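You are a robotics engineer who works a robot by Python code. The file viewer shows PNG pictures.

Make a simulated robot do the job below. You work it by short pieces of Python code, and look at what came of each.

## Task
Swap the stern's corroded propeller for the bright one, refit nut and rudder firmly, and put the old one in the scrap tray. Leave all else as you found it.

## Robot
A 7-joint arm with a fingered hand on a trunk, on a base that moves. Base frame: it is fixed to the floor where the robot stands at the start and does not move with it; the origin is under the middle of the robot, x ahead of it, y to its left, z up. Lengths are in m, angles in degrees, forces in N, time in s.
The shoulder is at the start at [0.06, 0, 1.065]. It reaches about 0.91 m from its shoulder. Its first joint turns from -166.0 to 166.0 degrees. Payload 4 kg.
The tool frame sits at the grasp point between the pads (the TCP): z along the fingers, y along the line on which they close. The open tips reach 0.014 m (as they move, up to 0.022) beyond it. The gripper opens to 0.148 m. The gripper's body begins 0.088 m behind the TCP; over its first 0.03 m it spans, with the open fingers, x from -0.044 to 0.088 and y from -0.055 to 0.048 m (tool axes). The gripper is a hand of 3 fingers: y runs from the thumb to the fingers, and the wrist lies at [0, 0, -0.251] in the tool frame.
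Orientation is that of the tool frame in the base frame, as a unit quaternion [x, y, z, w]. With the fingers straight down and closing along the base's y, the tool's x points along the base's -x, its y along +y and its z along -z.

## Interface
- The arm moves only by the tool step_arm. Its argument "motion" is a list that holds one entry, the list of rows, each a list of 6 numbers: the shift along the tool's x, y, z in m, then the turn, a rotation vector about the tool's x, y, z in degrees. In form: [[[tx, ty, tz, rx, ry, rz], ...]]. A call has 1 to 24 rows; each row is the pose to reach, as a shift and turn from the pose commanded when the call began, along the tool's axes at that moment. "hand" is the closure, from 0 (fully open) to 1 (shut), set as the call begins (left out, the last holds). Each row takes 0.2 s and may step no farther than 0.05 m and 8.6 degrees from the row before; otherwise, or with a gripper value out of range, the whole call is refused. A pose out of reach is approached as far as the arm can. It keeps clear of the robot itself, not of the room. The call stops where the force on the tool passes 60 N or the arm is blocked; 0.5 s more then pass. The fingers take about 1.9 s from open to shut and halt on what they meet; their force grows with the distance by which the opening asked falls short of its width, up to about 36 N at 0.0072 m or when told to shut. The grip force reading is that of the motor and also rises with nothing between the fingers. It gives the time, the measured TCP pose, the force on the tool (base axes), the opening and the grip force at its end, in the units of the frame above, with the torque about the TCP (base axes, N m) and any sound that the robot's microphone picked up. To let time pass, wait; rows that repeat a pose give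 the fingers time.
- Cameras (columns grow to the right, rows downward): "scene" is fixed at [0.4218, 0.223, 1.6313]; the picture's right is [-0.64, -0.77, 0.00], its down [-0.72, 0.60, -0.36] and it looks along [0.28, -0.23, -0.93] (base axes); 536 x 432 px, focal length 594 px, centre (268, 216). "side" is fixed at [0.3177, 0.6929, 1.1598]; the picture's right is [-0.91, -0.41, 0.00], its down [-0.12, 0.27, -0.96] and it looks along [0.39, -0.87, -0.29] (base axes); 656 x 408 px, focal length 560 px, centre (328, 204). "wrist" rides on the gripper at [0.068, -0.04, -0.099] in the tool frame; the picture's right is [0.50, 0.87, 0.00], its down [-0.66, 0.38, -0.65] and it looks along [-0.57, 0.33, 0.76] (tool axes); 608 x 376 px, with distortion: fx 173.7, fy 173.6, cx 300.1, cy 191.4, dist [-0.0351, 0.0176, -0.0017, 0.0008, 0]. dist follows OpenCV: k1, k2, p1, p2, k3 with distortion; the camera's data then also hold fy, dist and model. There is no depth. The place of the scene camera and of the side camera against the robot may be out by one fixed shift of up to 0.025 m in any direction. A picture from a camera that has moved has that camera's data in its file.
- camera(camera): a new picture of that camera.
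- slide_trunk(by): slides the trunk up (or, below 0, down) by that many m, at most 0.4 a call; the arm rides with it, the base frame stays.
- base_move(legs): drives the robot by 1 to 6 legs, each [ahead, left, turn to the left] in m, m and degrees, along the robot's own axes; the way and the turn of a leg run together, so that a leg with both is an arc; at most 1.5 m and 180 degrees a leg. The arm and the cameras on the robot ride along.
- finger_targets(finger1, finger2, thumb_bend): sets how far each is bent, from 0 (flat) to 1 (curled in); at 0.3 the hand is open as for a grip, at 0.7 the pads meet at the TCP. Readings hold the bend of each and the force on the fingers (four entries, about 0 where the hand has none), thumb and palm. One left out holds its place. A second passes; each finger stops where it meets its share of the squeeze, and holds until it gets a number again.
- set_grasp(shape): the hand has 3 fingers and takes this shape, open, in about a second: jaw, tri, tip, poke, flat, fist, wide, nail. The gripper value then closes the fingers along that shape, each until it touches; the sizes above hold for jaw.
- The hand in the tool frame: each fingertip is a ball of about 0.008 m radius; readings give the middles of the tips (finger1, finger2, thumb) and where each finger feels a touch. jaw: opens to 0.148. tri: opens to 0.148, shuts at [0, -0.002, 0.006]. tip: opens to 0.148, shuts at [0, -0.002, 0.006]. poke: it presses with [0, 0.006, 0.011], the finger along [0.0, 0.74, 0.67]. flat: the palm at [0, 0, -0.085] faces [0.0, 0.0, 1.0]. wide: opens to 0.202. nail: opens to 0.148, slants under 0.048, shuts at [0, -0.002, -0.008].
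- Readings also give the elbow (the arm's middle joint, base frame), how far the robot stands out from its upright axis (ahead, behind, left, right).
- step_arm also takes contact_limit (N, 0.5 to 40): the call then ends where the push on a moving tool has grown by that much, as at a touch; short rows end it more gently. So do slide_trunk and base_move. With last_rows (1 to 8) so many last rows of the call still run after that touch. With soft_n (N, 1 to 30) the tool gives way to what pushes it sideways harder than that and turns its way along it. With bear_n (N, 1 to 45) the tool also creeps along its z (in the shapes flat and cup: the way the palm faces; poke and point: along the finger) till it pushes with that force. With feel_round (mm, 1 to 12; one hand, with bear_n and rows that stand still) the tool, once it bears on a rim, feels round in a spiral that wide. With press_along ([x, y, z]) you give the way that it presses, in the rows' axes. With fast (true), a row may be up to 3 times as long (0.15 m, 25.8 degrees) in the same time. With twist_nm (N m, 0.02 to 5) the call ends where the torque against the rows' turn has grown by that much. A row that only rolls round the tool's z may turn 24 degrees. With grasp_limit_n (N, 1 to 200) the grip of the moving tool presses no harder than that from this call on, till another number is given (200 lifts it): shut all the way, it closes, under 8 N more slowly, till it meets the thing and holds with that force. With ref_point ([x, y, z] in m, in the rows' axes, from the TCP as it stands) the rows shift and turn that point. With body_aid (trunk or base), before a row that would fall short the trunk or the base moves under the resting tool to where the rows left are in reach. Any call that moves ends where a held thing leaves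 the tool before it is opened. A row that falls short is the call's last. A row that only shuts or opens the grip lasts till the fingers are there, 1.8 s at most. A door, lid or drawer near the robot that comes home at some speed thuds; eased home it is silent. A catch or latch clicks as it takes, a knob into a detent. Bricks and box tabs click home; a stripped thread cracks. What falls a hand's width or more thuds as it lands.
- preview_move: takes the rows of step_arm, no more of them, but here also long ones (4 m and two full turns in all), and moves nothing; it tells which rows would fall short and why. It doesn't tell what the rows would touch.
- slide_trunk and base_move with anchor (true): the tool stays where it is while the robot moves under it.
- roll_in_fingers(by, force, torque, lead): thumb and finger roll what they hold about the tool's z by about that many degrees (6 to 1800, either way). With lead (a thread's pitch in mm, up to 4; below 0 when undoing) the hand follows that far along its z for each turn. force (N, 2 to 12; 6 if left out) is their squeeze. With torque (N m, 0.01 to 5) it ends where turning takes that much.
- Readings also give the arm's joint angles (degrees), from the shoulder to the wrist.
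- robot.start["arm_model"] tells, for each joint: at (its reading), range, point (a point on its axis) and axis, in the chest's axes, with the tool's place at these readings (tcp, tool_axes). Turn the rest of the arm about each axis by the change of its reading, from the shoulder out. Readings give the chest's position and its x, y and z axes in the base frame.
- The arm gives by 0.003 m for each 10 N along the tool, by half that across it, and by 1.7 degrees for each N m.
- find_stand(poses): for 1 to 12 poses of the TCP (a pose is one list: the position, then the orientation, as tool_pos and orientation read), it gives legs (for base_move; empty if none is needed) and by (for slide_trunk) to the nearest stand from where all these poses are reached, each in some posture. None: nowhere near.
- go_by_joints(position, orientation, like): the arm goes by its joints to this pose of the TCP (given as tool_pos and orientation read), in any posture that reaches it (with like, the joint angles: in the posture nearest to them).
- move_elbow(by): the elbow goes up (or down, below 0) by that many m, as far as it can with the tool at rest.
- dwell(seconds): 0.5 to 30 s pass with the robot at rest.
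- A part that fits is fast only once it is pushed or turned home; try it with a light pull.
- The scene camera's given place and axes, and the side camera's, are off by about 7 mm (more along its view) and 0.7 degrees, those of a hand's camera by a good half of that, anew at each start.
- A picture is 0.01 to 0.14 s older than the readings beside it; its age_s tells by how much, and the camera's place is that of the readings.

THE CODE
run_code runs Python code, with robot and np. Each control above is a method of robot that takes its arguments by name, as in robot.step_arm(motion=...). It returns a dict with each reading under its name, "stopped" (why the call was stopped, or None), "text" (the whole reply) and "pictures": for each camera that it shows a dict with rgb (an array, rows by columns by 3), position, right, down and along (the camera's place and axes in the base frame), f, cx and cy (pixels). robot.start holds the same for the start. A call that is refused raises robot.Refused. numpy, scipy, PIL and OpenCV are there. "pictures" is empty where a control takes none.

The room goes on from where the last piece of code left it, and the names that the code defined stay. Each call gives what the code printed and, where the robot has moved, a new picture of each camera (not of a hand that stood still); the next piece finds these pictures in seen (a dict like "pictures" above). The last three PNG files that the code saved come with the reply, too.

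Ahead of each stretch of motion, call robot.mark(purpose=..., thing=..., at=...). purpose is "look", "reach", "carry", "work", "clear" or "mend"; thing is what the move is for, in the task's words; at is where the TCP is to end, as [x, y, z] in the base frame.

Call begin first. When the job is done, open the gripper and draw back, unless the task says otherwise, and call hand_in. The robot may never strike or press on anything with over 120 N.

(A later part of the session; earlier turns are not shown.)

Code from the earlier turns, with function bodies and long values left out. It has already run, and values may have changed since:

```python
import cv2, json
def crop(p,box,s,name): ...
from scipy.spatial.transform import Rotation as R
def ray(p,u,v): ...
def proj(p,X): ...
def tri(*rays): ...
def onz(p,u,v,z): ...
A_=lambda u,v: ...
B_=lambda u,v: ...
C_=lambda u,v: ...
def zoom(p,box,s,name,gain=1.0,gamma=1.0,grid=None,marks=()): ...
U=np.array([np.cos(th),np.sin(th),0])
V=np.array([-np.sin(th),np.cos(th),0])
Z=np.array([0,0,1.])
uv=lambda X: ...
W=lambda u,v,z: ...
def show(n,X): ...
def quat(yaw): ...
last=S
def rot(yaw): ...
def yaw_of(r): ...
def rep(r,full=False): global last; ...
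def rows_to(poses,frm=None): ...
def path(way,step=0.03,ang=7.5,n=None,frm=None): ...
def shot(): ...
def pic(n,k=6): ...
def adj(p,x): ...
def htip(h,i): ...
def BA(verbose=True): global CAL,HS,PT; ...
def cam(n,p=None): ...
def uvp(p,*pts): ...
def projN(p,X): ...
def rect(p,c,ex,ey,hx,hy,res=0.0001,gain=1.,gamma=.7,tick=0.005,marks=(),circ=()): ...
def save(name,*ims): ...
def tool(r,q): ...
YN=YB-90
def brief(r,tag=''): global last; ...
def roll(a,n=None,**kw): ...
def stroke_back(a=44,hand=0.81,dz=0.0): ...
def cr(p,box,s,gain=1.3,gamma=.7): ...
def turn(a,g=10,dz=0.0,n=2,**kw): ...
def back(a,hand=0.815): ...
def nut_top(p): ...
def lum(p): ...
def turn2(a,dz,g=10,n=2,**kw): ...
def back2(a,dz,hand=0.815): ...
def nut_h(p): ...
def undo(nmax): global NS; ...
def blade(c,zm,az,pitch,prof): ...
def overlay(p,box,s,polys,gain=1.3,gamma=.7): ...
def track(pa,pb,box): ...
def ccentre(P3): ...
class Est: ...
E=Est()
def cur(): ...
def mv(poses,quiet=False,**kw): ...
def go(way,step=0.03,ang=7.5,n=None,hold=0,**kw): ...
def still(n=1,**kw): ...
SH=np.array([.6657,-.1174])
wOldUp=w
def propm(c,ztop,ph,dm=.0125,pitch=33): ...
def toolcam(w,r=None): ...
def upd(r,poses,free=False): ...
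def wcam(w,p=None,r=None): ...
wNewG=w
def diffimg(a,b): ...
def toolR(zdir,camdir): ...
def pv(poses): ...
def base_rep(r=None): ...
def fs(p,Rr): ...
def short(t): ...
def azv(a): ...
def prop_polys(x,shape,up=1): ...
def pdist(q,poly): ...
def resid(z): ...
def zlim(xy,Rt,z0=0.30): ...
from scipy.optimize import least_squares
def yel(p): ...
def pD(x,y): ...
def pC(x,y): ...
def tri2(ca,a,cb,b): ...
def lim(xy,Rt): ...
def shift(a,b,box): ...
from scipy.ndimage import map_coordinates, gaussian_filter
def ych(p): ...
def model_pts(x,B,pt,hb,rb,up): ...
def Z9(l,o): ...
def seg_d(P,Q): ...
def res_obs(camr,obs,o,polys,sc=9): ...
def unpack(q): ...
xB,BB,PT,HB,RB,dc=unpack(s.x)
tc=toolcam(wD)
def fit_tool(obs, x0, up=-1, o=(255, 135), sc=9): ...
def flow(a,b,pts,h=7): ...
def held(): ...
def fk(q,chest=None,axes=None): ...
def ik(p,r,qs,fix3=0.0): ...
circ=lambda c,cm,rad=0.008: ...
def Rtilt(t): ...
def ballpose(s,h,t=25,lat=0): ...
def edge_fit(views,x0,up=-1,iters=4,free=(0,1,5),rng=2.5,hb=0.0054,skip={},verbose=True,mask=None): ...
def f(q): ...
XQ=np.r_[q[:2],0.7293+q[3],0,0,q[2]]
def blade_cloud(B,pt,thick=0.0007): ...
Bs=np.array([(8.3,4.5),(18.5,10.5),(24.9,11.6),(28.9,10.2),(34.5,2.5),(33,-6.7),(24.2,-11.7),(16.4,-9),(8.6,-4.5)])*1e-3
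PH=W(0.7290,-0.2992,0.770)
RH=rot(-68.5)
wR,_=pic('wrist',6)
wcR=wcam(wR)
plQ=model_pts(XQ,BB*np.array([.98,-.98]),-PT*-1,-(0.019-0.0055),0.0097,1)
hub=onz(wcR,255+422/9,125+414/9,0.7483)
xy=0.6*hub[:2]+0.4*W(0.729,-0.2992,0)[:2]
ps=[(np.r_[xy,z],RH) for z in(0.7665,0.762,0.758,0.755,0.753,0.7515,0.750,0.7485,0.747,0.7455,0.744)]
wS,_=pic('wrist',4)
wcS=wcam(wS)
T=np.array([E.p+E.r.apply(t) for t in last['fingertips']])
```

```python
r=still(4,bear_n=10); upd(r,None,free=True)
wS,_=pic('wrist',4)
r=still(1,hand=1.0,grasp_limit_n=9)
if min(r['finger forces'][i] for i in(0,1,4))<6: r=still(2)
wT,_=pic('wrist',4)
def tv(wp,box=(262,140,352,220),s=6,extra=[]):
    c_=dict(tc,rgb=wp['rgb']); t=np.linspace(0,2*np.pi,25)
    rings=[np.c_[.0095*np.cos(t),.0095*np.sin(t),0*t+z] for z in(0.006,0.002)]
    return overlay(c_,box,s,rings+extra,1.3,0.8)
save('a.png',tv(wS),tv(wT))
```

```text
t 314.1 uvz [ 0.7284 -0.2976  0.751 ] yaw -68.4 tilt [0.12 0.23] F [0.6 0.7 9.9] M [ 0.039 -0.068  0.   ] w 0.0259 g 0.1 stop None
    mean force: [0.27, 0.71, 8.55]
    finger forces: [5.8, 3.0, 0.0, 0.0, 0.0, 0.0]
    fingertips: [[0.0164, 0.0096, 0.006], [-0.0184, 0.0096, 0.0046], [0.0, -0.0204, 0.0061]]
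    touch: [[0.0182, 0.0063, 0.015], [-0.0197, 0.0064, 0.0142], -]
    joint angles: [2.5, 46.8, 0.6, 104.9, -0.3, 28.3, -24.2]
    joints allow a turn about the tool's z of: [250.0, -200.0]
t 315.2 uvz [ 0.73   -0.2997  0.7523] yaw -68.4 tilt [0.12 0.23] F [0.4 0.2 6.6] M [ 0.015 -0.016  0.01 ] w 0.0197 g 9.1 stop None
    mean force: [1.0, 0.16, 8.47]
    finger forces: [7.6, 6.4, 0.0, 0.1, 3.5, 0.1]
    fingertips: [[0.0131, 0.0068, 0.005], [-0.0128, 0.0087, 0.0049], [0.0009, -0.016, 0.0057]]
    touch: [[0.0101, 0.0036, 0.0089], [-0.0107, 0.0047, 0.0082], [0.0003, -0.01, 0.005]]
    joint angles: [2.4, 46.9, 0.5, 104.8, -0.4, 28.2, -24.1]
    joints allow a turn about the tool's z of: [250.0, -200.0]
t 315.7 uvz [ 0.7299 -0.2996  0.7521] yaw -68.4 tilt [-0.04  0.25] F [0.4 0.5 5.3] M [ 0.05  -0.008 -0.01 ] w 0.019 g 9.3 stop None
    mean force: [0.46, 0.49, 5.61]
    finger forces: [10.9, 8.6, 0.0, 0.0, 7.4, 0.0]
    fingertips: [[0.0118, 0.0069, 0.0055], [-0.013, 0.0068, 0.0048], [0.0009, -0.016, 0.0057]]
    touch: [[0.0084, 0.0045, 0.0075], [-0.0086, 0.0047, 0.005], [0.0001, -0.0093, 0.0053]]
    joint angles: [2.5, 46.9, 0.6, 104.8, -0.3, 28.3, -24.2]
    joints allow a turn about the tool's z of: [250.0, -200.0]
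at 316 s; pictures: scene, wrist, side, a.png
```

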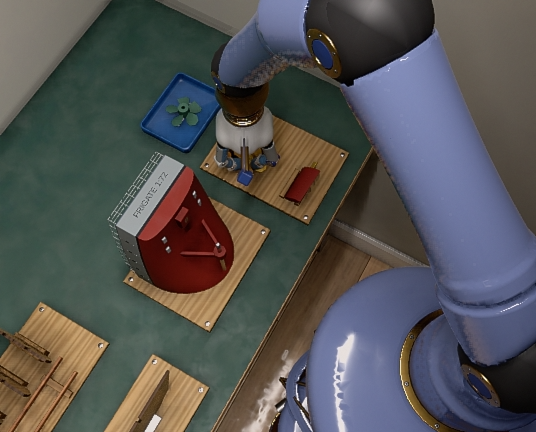

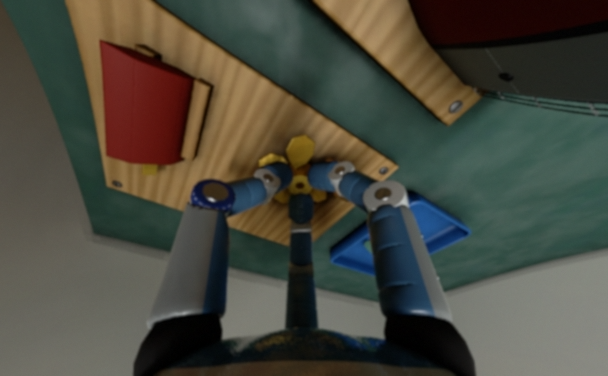

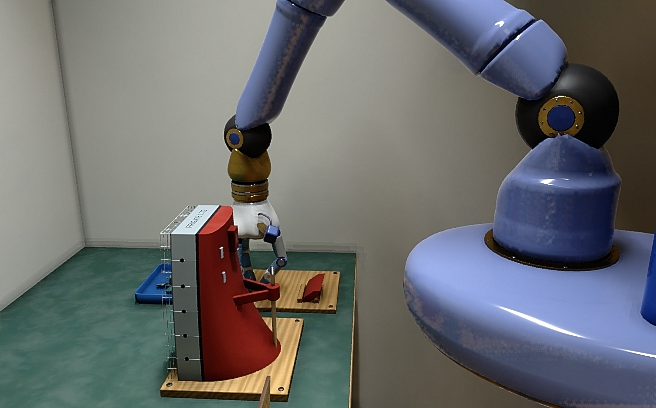

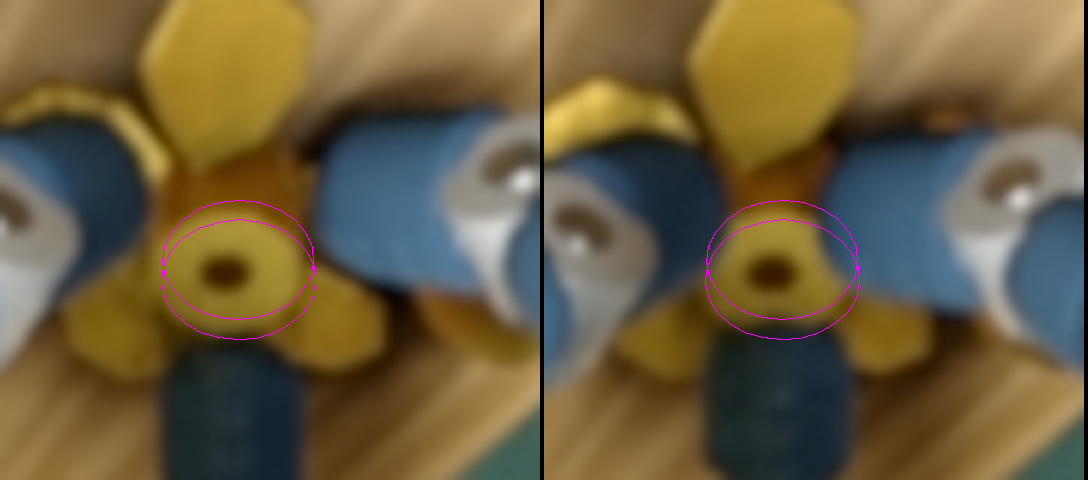

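```python
upd(last,None,free=True); p0,r0=cur(); print(uv(p0))
robot.mark(purpose='carry',thing='bright propeller',at=[float(x) for x in W(SH[0],SH[1],0.8925)])
r=go([(W(0.7275,-0.2995,0.764),RH)],n=4)
wU,_=pic('wrist',6)
def hole(wp,c0=(300,185),h=6):
    a=np.asarray(wp['rgb']).astype(float)[...,1]; x,y=c0
    s=a[y-h:y+h+1,x-h:x+h+1]; yy,xx=np.mgrid[y-h:y+h+1,x-h:x+h+1]
    i=np.unravel_index((gaussian_filter(s,1)+((xx-x)**2+(yy-y)**2)*0.5).argmin(),s.shape); x1,y1=xx[i],yy[i]
    rr=np.hypot((xx-x1)/1.2,yy-y1); ring=np.median(s[(rr>3.8)&(rr<5)]); w_=np.clip(ring*0.85-s,0,None)*(rr<4.2)
    return np.array([(w_*xx).sum()/w_.sum()+.5,(w_*yy).sum()/w_.sum()+.5]).round(2)
print(hole(wS),hole(wT),hole(wU))
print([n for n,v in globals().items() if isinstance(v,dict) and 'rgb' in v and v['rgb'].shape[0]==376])
save('a.png',tv(wT),tv(wU))
```

```text
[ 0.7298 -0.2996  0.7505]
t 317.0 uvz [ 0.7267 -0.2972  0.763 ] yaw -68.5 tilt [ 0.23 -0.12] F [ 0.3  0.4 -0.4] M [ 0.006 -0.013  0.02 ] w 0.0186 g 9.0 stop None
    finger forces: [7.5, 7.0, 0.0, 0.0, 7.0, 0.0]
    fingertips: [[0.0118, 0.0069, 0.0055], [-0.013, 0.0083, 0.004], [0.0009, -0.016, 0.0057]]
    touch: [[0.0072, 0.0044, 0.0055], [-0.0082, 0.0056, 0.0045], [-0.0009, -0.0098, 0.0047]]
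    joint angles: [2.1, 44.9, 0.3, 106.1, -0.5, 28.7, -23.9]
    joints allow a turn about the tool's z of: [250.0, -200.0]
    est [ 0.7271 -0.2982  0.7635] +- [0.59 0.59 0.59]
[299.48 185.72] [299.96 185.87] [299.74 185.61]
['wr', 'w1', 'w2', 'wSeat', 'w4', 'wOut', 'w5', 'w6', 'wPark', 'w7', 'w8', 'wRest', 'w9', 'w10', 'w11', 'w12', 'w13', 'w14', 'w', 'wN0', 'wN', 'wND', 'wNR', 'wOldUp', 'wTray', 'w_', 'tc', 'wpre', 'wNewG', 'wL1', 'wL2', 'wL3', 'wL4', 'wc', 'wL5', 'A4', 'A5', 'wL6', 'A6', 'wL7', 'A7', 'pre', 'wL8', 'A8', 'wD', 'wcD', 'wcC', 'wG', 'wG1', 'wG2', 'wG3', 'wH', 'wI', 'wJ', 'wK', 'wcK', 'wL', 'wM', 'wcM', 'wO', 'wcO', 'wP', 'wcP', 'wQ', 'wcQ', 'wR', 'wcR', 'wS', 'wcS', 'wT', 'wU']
at 317 s; pictures: scene, wrist, side, a.png
```

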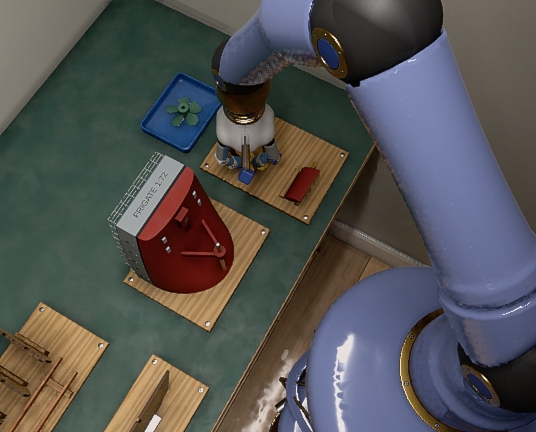

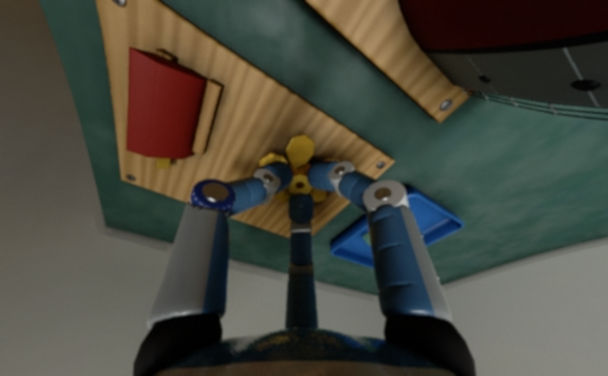

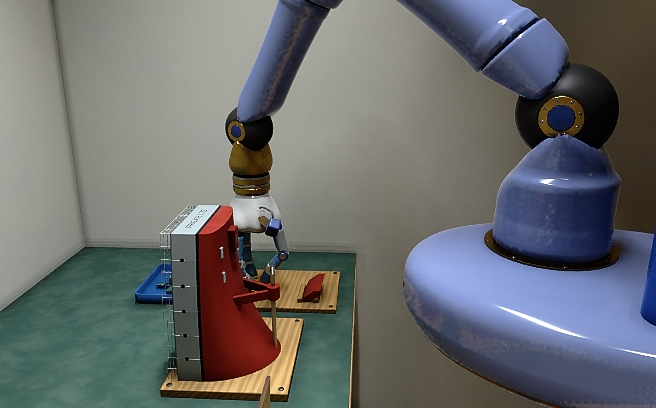

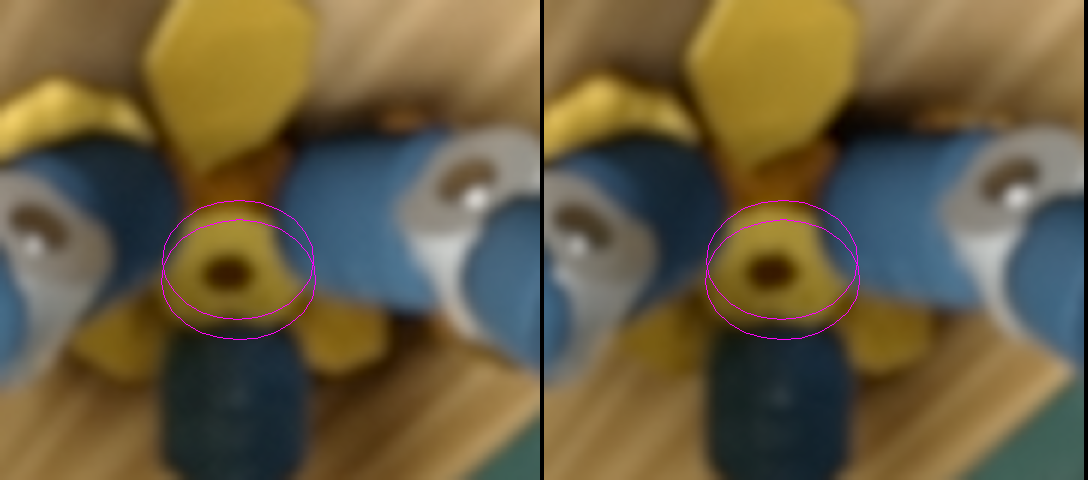

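```python
print('earlier grips',hole(wNewG,(301,184)),hole(wOldUp,(301,184)))
RN=rot(YN)
r=go([(W(0.705,-0.292,0.80),RH),(W(0.672,-0.245,0.875),RN)],step=0.014)
wV,_=pic('wrist',6); sV,_=pic('side',6)
print(hole(wU),hole(wV))
save('a.png',tv(wNewG),tv(wV))
sdV=cam('side',sV); a,b=proj(sdV,E.p)[:2]; a,b=int(a),int(b)
save('b.png',cr(sV,(a-40,b-25,a+40,b+30),12,1.3,0.7))
```

```text
earlier grips [299.83 183.23] [302.39 187.08]
t 319.7 uvz [ 0.6712 -0.2449  0.8735] yaw -69.5 tilt [-0.06 -0.32] F [ 0.4  0.3 -1.1] M [-0.042 -0.027 -0.01 ] w 0.0179 g 9.0 stop None
    finger forces: [7.7, 7.6, 0.0, 0.0, 6.1, 0.1]
    fingertips: [[0.0121, 0.0084, 0.005], [-0.013, 0.0079, 0.0055], [0.0001, -0.0157, 0.0055]]
    touch: [[0.0077, 0.0042, 0.0043], [-0.0082, 0.0043, 0.0049], [-0.0016, -0.0103, 0.0059]]
    joint angles: [-1.8, 22.3, 0.4, 121.4, -0.7, 36.2, -18.6]
    joints allow a turn about the tool's z of: [250.0, -210.0]
    est [ 0.6714 -0.2449  0.8739] +- [0.69 0.69 0.69]
[299.74 185.61] [300.1  185.59]
at 320 s; pictures: scene, wrist, side, a.png, b.png
```

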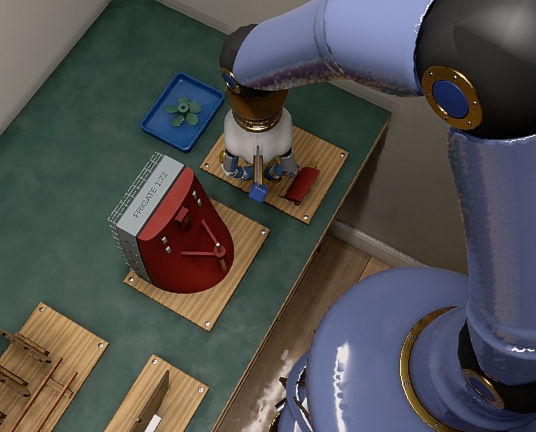

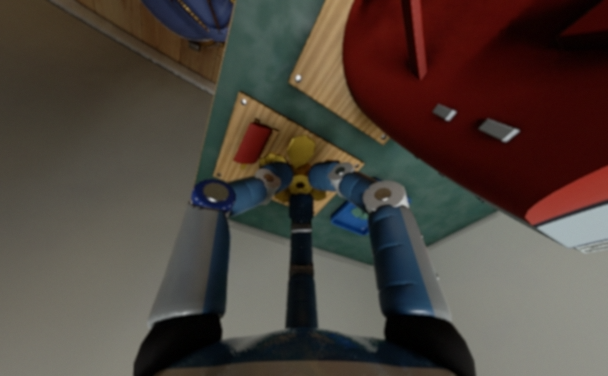

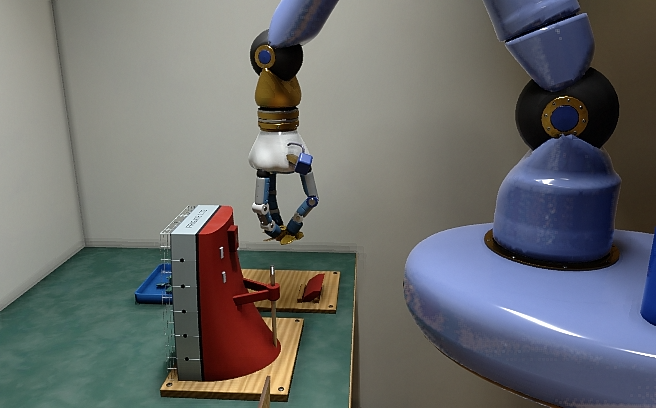

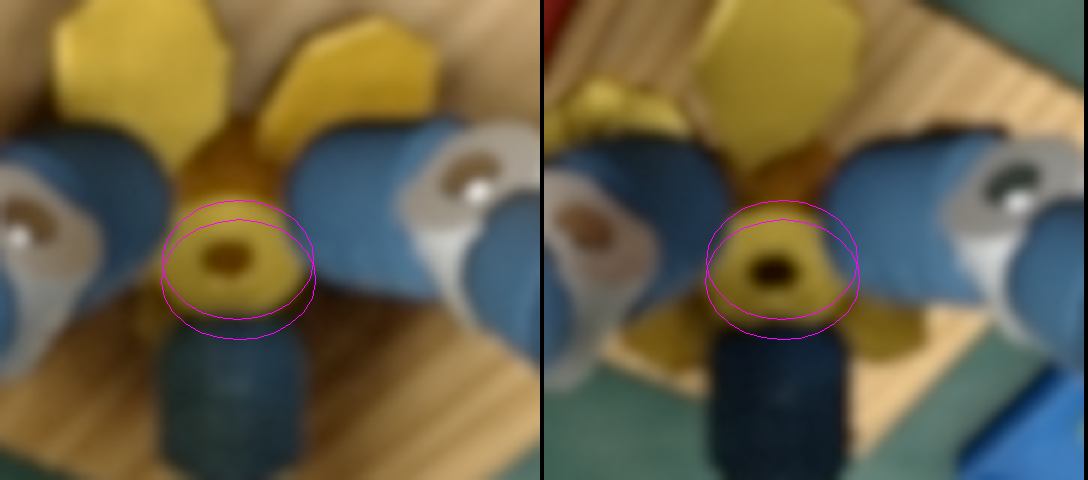

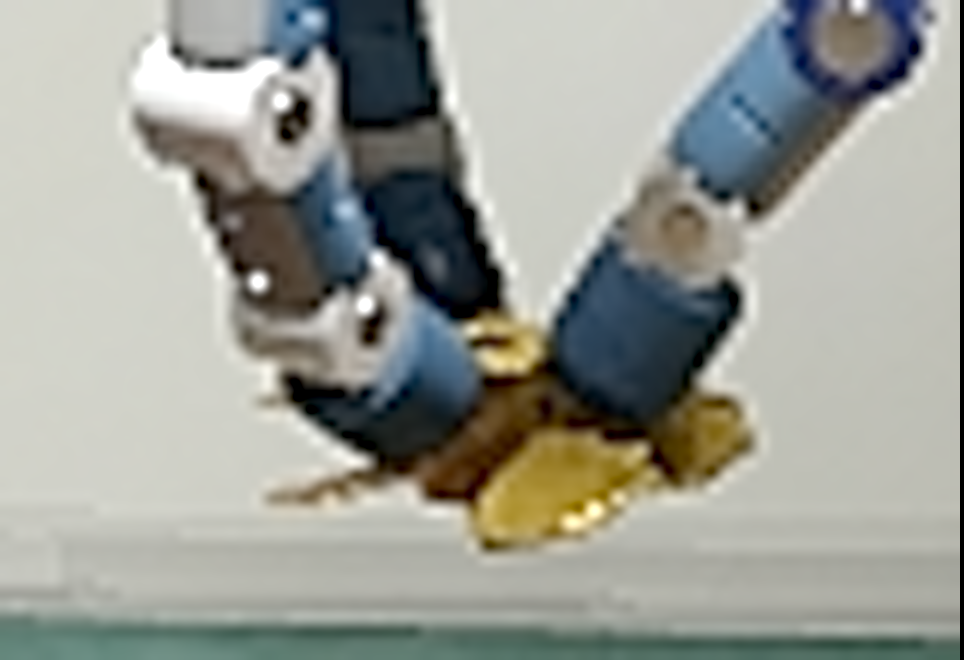

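```python
print(a,b)
save('a.png',cr(wV,(250,125,350,215),10,1.5,0.75))
save('b.png',cr(wU,(250,125,350,215),10,1.8,0.75))
save('c.png',cr(wR,(250,115,350,205),10,1.4,0.75))
```

```text
281 224
at 320 s; pictures: a.png, b.png, c.png
```

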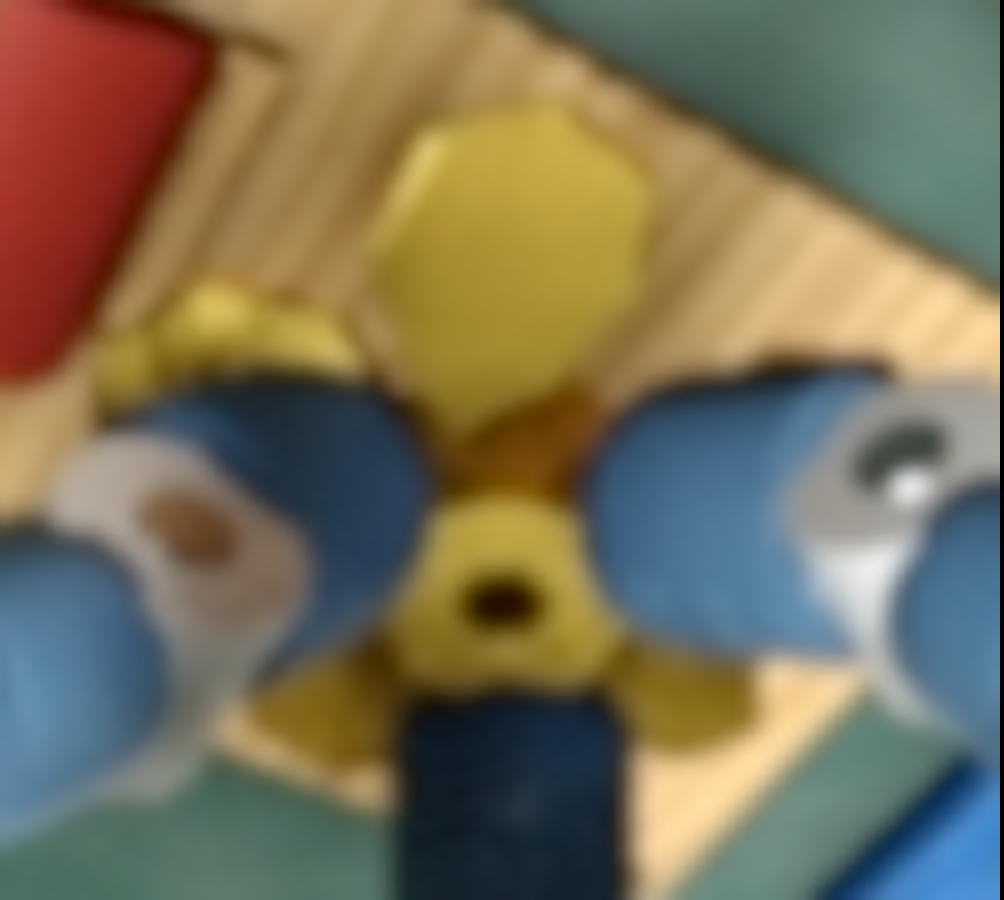

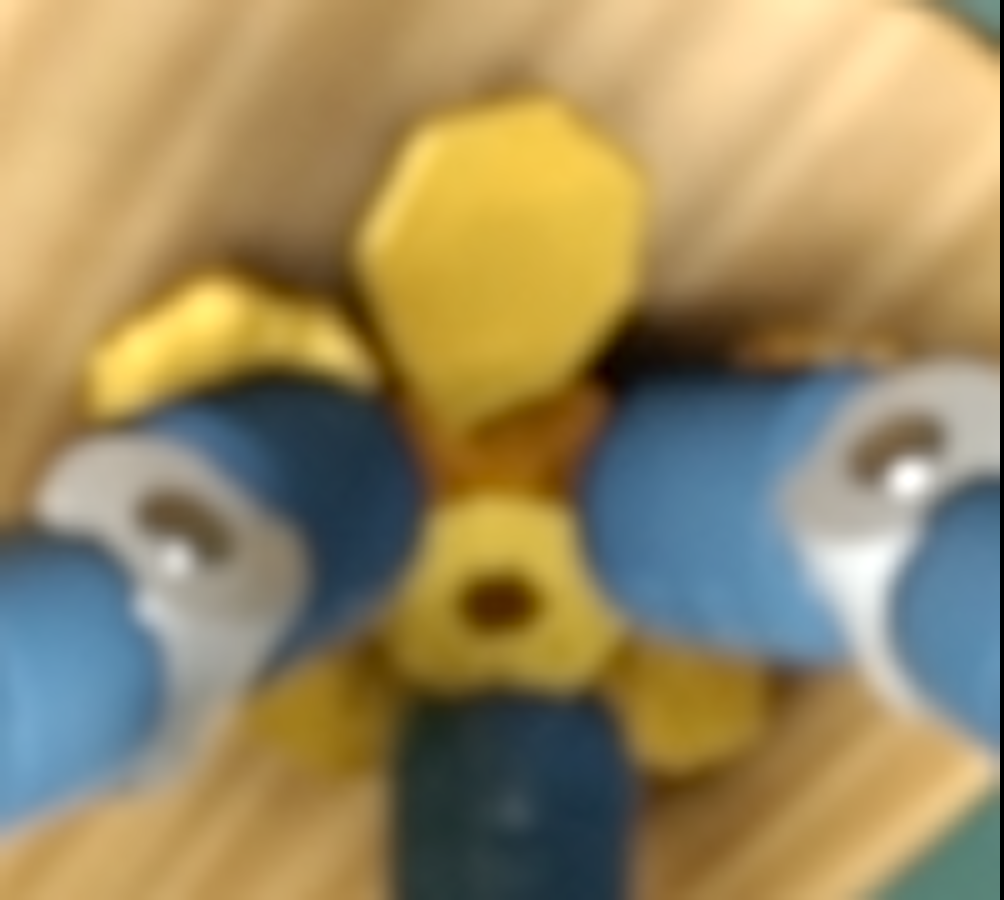

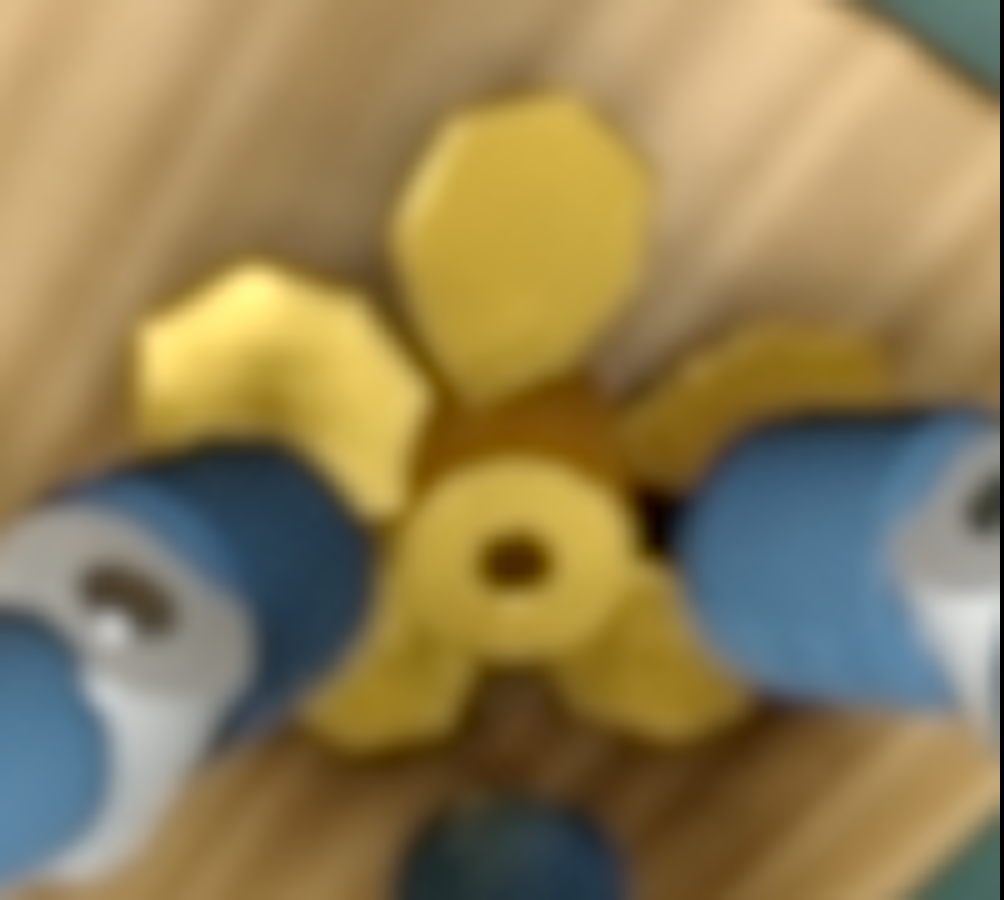

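```python
mR=[((514,560),18.6),((390,235),9.3),((447,118),7.7),((565,90),4.9),((655,185),2.5),((255,260),2.5),((135,328),4.9),((478,400),7.5),((360,755),4.9),((680,745),7.5)]
mV=[(502,603),(370,255),(428,128),(555,100),(655,190),(212,280),(92,355),(457,440),(335,770),(685,755)]
mU=[(498,604),(357,252),(418,125),(545,92),(648,185),(212,274),(86,352),(455,440),(335,775),(680,775)]
P3=np.array([onz(wcR,250+x/10,115+y/10,0.7293+h*1e-3) for (x,y),h in mR]); L3=P3-np.r_[P3[0,:2],0.7293]
print('radii',(np.hypot(L3[:,0],L3[:,1])*1e3).round(1))
def pnp(m,Rt,pz=0.0005):
    P=np.array([(250+x/10,125+y/10) for x,y in m]); wt=np.ones(len(m));wt[0]=3;wt[-2:]=.5
    def f(q):
        X=Rt.inv().apply(R.from_rotvec(q[3:]).apply(L3)+q[:3])
        return np.r_[((np.stack(projN(tc,X),1)-P)*wt[:,None]).ravel()/0.5,(q[2]+0.0228)/pz]
    s=least_squares(f,[0,0,-0.0228,0,0,0],x_scale=[1e-3]*3+[.02]*3); q=s.x; C=np.linalg.inv(s.jac.T@s.jac)
    n=R.from_rotvec(q[3:]).apply(Z)
    print('base centre from TCP (u,v,z) mm',(uv(q[:3])*1e3).round(1),'top',(uv(q[:3]+0.019*n)*1e3).round(1),'axis lean u,v deg',np.degrees(uv(n)[:2]).round(1),'sd',np.degrees(np.sqrt(np.diag(C))[3:5]).round(1),'rms',np.sqrt((s.fun**2).mean()).round(2))
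    return q
qU=pnp(mU,RH); qV=pnp(mV,RH)
obsVs={1:[(472,500),(485,548),(550,545),(610,520),(655,465)],2:[(690,402),(738,398),(752,440),(715,480)],0:[(268,497),(330,503)]}
Rm=R.from_rotvec(qV[3:])*R.from_euler('z',XQ[5]-np.radians(1)); c_=E.p+qV[:3]+Rm.apply([0,0,0.0055])
n=Rm.apply(Z); tilt=np.cross(Z,n)
plV=model_pts(np.r_[c_,tilt[:2],XQ[5]+qV[5]-np.radians(1)],BB*np.array([.98,-.98]),PT,-(0.019-0.0055),0.0095,1)
save('b.png',overlay(sdV,(241,199,321,254),12,plV))
```

```text
radii [ 0.  25.7 32.8 33.7 27.5 28.4 34.4  9.1 36.  33.5]
base centre from TCP (u,v,z) mm [ -1.1  -0.8 -22.7] top [-1.2 -0.8 -3.7] axis lean u,v deg [-0.2 -0. ] sd [1.  0.9] rms 0.88
base centre from TCP (u,v,z) mm [ -1.   -0.8 -23.2] top [-0.6 -1.  -4.3] axis lean u,v deg [ 1.4 -0.5] sd [1.  0.9] rms 1.05
at 320 s; pictures: b.png
```

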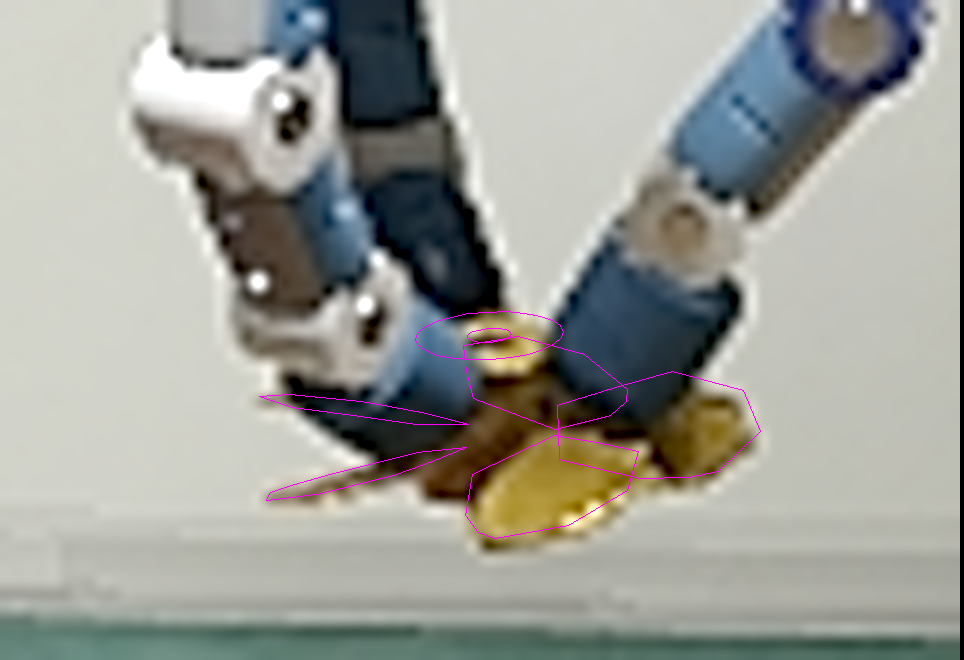

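```python
r=go([(W(0.660,-0.195,0.893),RN),(W(0.6635,-0.148,0.893),RN)],step=0.013)
wW,_=pic('wrist',6); sW,_=pic('side',6); cW,_=pic('scene',6)
print(hole(wW))
wcW=wcam(wW); sdW=cam('side',sW); t=np.linspace(0,2*np.pi,25)
ring=lambda z,rad,c=SH: np.array([W(c[0]+rad*np.cos(a),c[1]+rad*np.sin(a),z) for a in t])
stud=[ring(0.8606,0.0025),ring(0.831,0.0025),ring(0.831,0.011)]
save('a.png',overlay(wcW,(270,70,360,150),11,stud,1.5,0.75))
save('b.png',overlay(sdW,(240,210,320,300),10,stud,1.3,0.7))
```

```text
t 322.0 uvz [ 0.6642 -0.1472  0.8943] yaw -69.5 tilt [-0.09 -0.07] F [ 0.6 -0.3 -1. ] M [-0.028  0.011  0.04 ] w 0.0181 g 9.3 stop None
    finger forces: [7.7, 7.5, 0.1, 0.1, 6.0, 0.0]
    fingertips: [[0.0131, 0.0063, 0.0053], [-0.0114, 0.0079, 0.0055], [0.0006, -0.016, 0.0053]]
    touch: [[0.0086, 0.004, 0.0044], [-0.0077, 0.0046, 0.0053], [-0.0012, -0.0108, 0.0058]]
    joint angles: [-13.5, 16.4, 3.5, 126.1, -1.6, 37.7, -3.2]
    joints allow a turn about the tool's z of: [230.0, -230.0]
    est [ 0.664  -0.1474  0.894 ] +- [0.69 0.69 0.69]
[299.77 185.44]
at 322 s; pictures: scene, wrist, side, a.png, b.png
```

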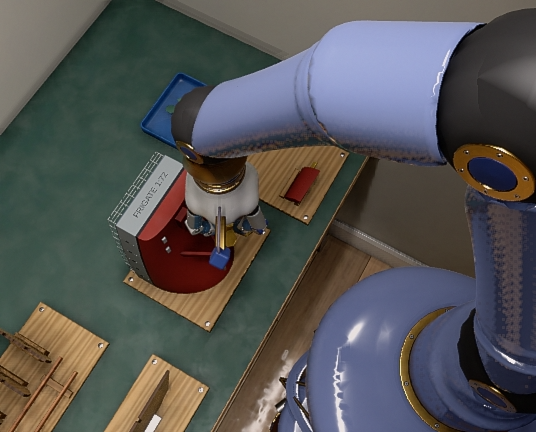

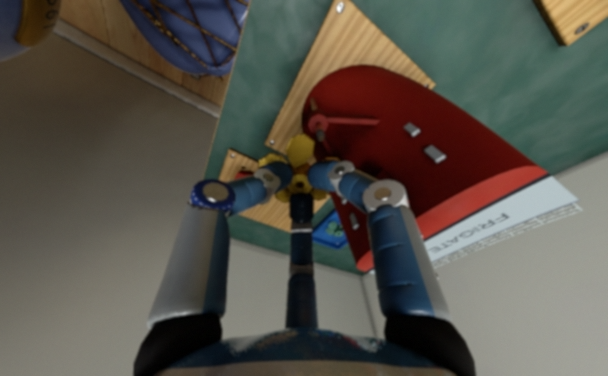

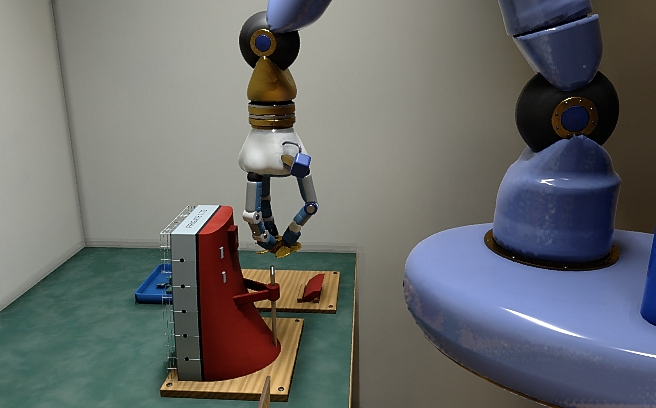

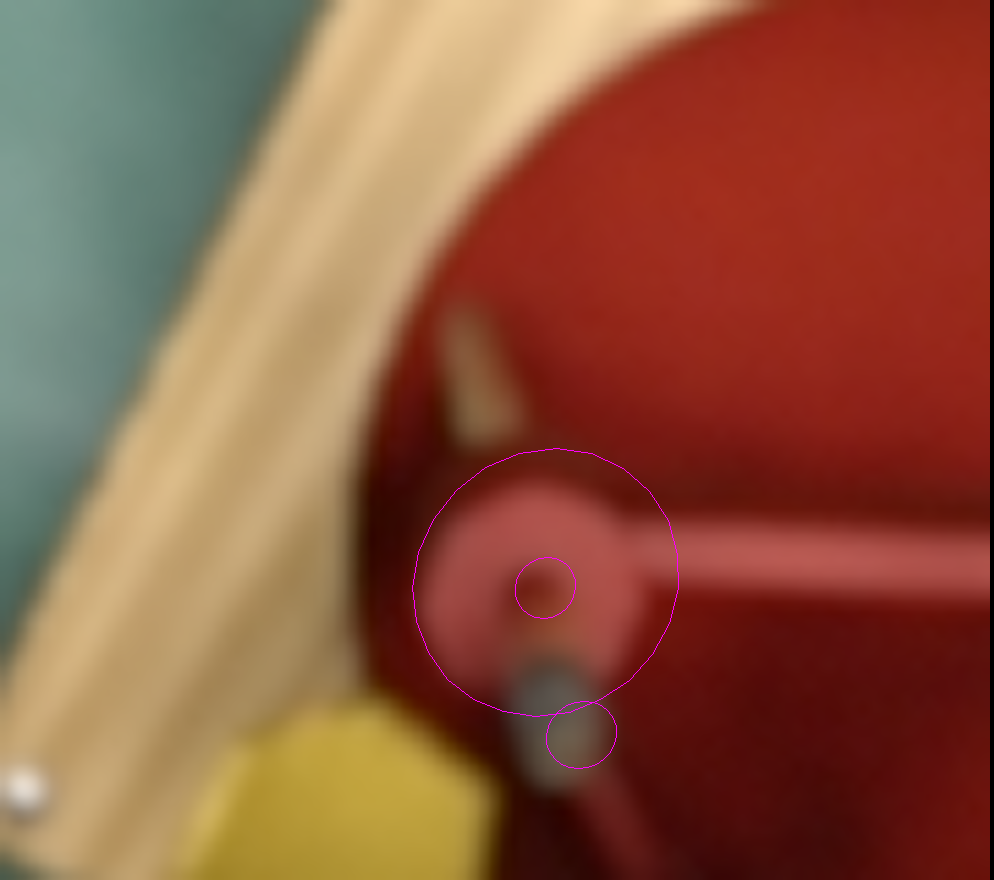

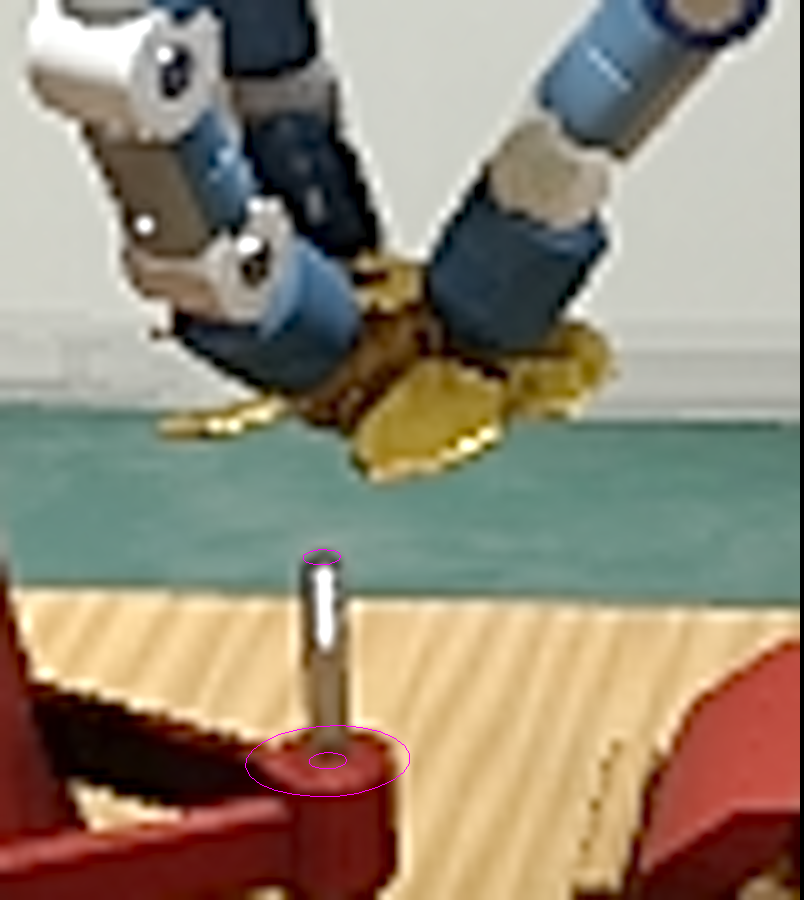

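```python
for nm,(x,y),z in(('top',(560,753),0.8606),('boss',(533,592),0.831),('foot',(533,592),0.829)):
    X=onz(wcW,270+x/11,70+y/11,z); print(nm,uv(X),'from TCP',(uv(X-E.p)*1e3).round(1))
hp=hole(wW); Xh=onz(wcW,hp[0],hp[1],E.p[2]-0.0040); print('hub top from TCP',(uv(Xh-E.p)*1e3).round(1))
# side camera: lateral offsets
def latoff(px,X): 
    o,d=ray(sdW,*px); n=np.cross(Z,d); n/=np.linalg.norm(n); return round(float((o-X)@n)*1e3,2),uv(n).round(2)
print('stud side',latoff((240+323/10,210+600/10),W(SH[0],SH[1],0.857)))
print('hub side',latoff((240+372/10,210+274/10),Xh))
save('a.png',cr(wW,(305,110,335,150),22,2.2,0.75),cr(sW,(262,228,292,268),22,1.2,0.8))
```

```text
top [ 0.6652 -0.1193  0.8606] from TCP [  1.2  28.1 -33.4]
boss [ 0.665  -0.1182  0.831 ] from TCP [  1.   29.2 -63. ]
foot [ 0.6656 -0.1187  0.829 ] from TCP [  1.6  28.7 -65. ]
hub top from TCP [-1.2 -0.8 -4. ]
stud side (-0.03, array([ 0.99,  0.17, -0.  ]))
hub side (0.02, array([ 0.99,  0.16, -0.  ]))
at 322 s; pictures: a.png
```

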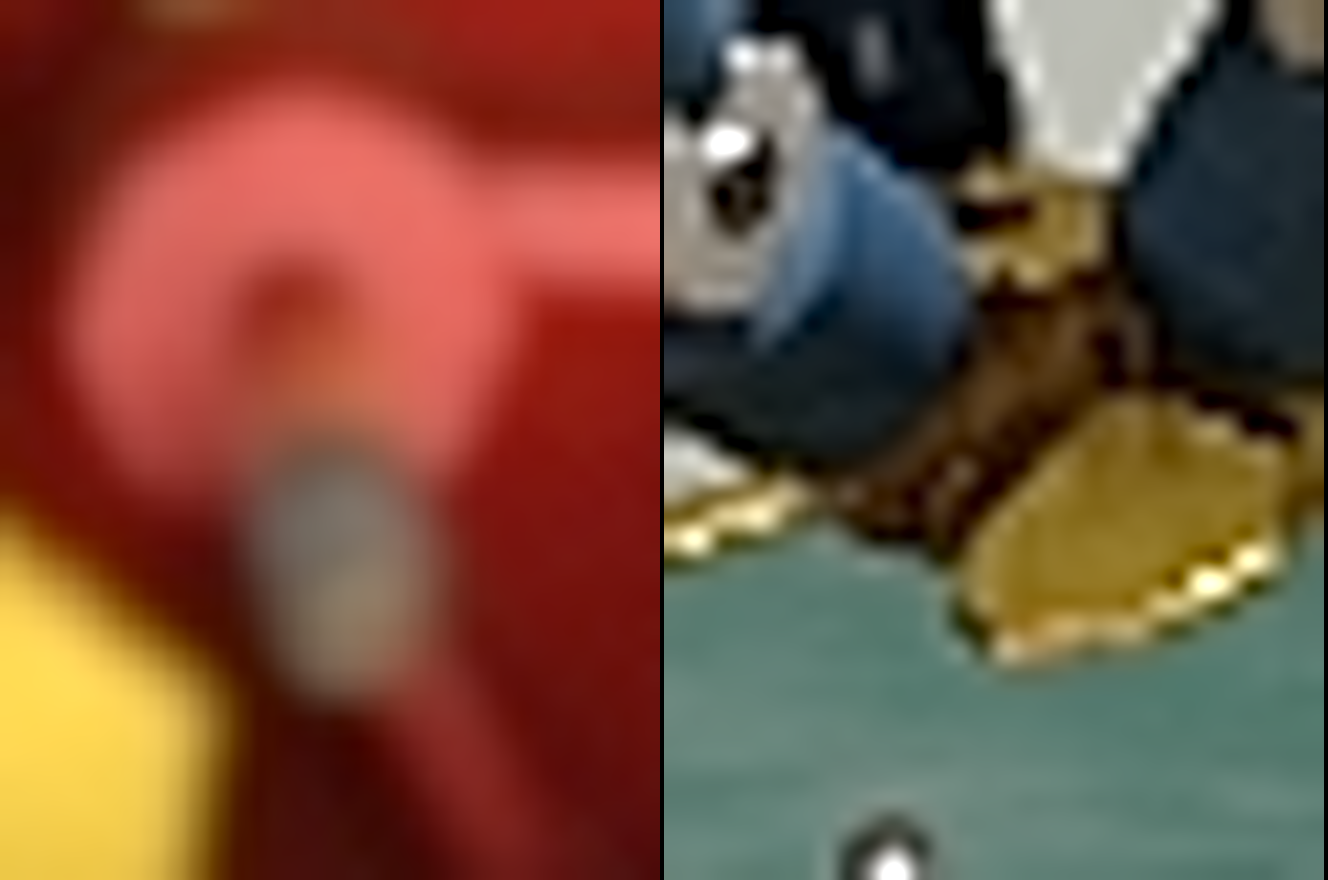

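```python
p0,r0=cur(); PI=p0+0.0025*U+0.0295*V; PI[2]=0.8868
r=go([(np.r_[(p0+0.0018*U+0.022*V)[:2],0.8915],RN),(PI,RN)],step=0.008)
wX,_=pic('wrist',6); sX,_=pic('side',8)
print(hole(wX))
sdX=cam('side',sX)
vert=[np.array([W(SH[0],SH[1],z) for z in(0.84,0.89)])]
save('b.png',overlay(sdX,(250,232,300,282),18,vert,1.3,0.7))
wcX=wcam(wX)
save('a.png',overlay(wcX,(255,110,345,210),9,[ring(0.8606,0.0025,(0.6653,-0.1188)),ring(0.831,0.0093,(0.6653,-0.1188))],1.6,0.75))
```

```text
t 323.4 uvz [ 0.6653 -0.1183  0.8861] yaw -69.5 tilt [-0.16  0.03] F [ 0.1 -0.4 -0.8] M [ 0.018 -0.039 -0.01 ] w 0.0181 g 8.8 stop None
    finger forces: [7.7, 7.4, 0.0, 0.1, 6.0, 0.1]
    fingertips: [[0.0131, 0.0063, 0.0053], [-0.0114, 0.0079, 0.0055], [0.0006, -0.016, 0.0053]]
    touch: [[0.0087, 0.0043, 0.0046], [-0.0081, 0.0054, 0.005], [-0.0011, -0.0105, 0.0056]]
    joint angles: [-17.3, 17.4, 4.5, 126.4, -2.1, 36.5, 1.9]
    joints allow a turn about the tool's z of: [230.0, -230.0]
    est [ 0.6659 -0.1181  0.8864] +- [0.58 0.58 0.58]
[299.87 185.11]
at 323 s; pictures: scene, wrist, side, b.png, a.png
```

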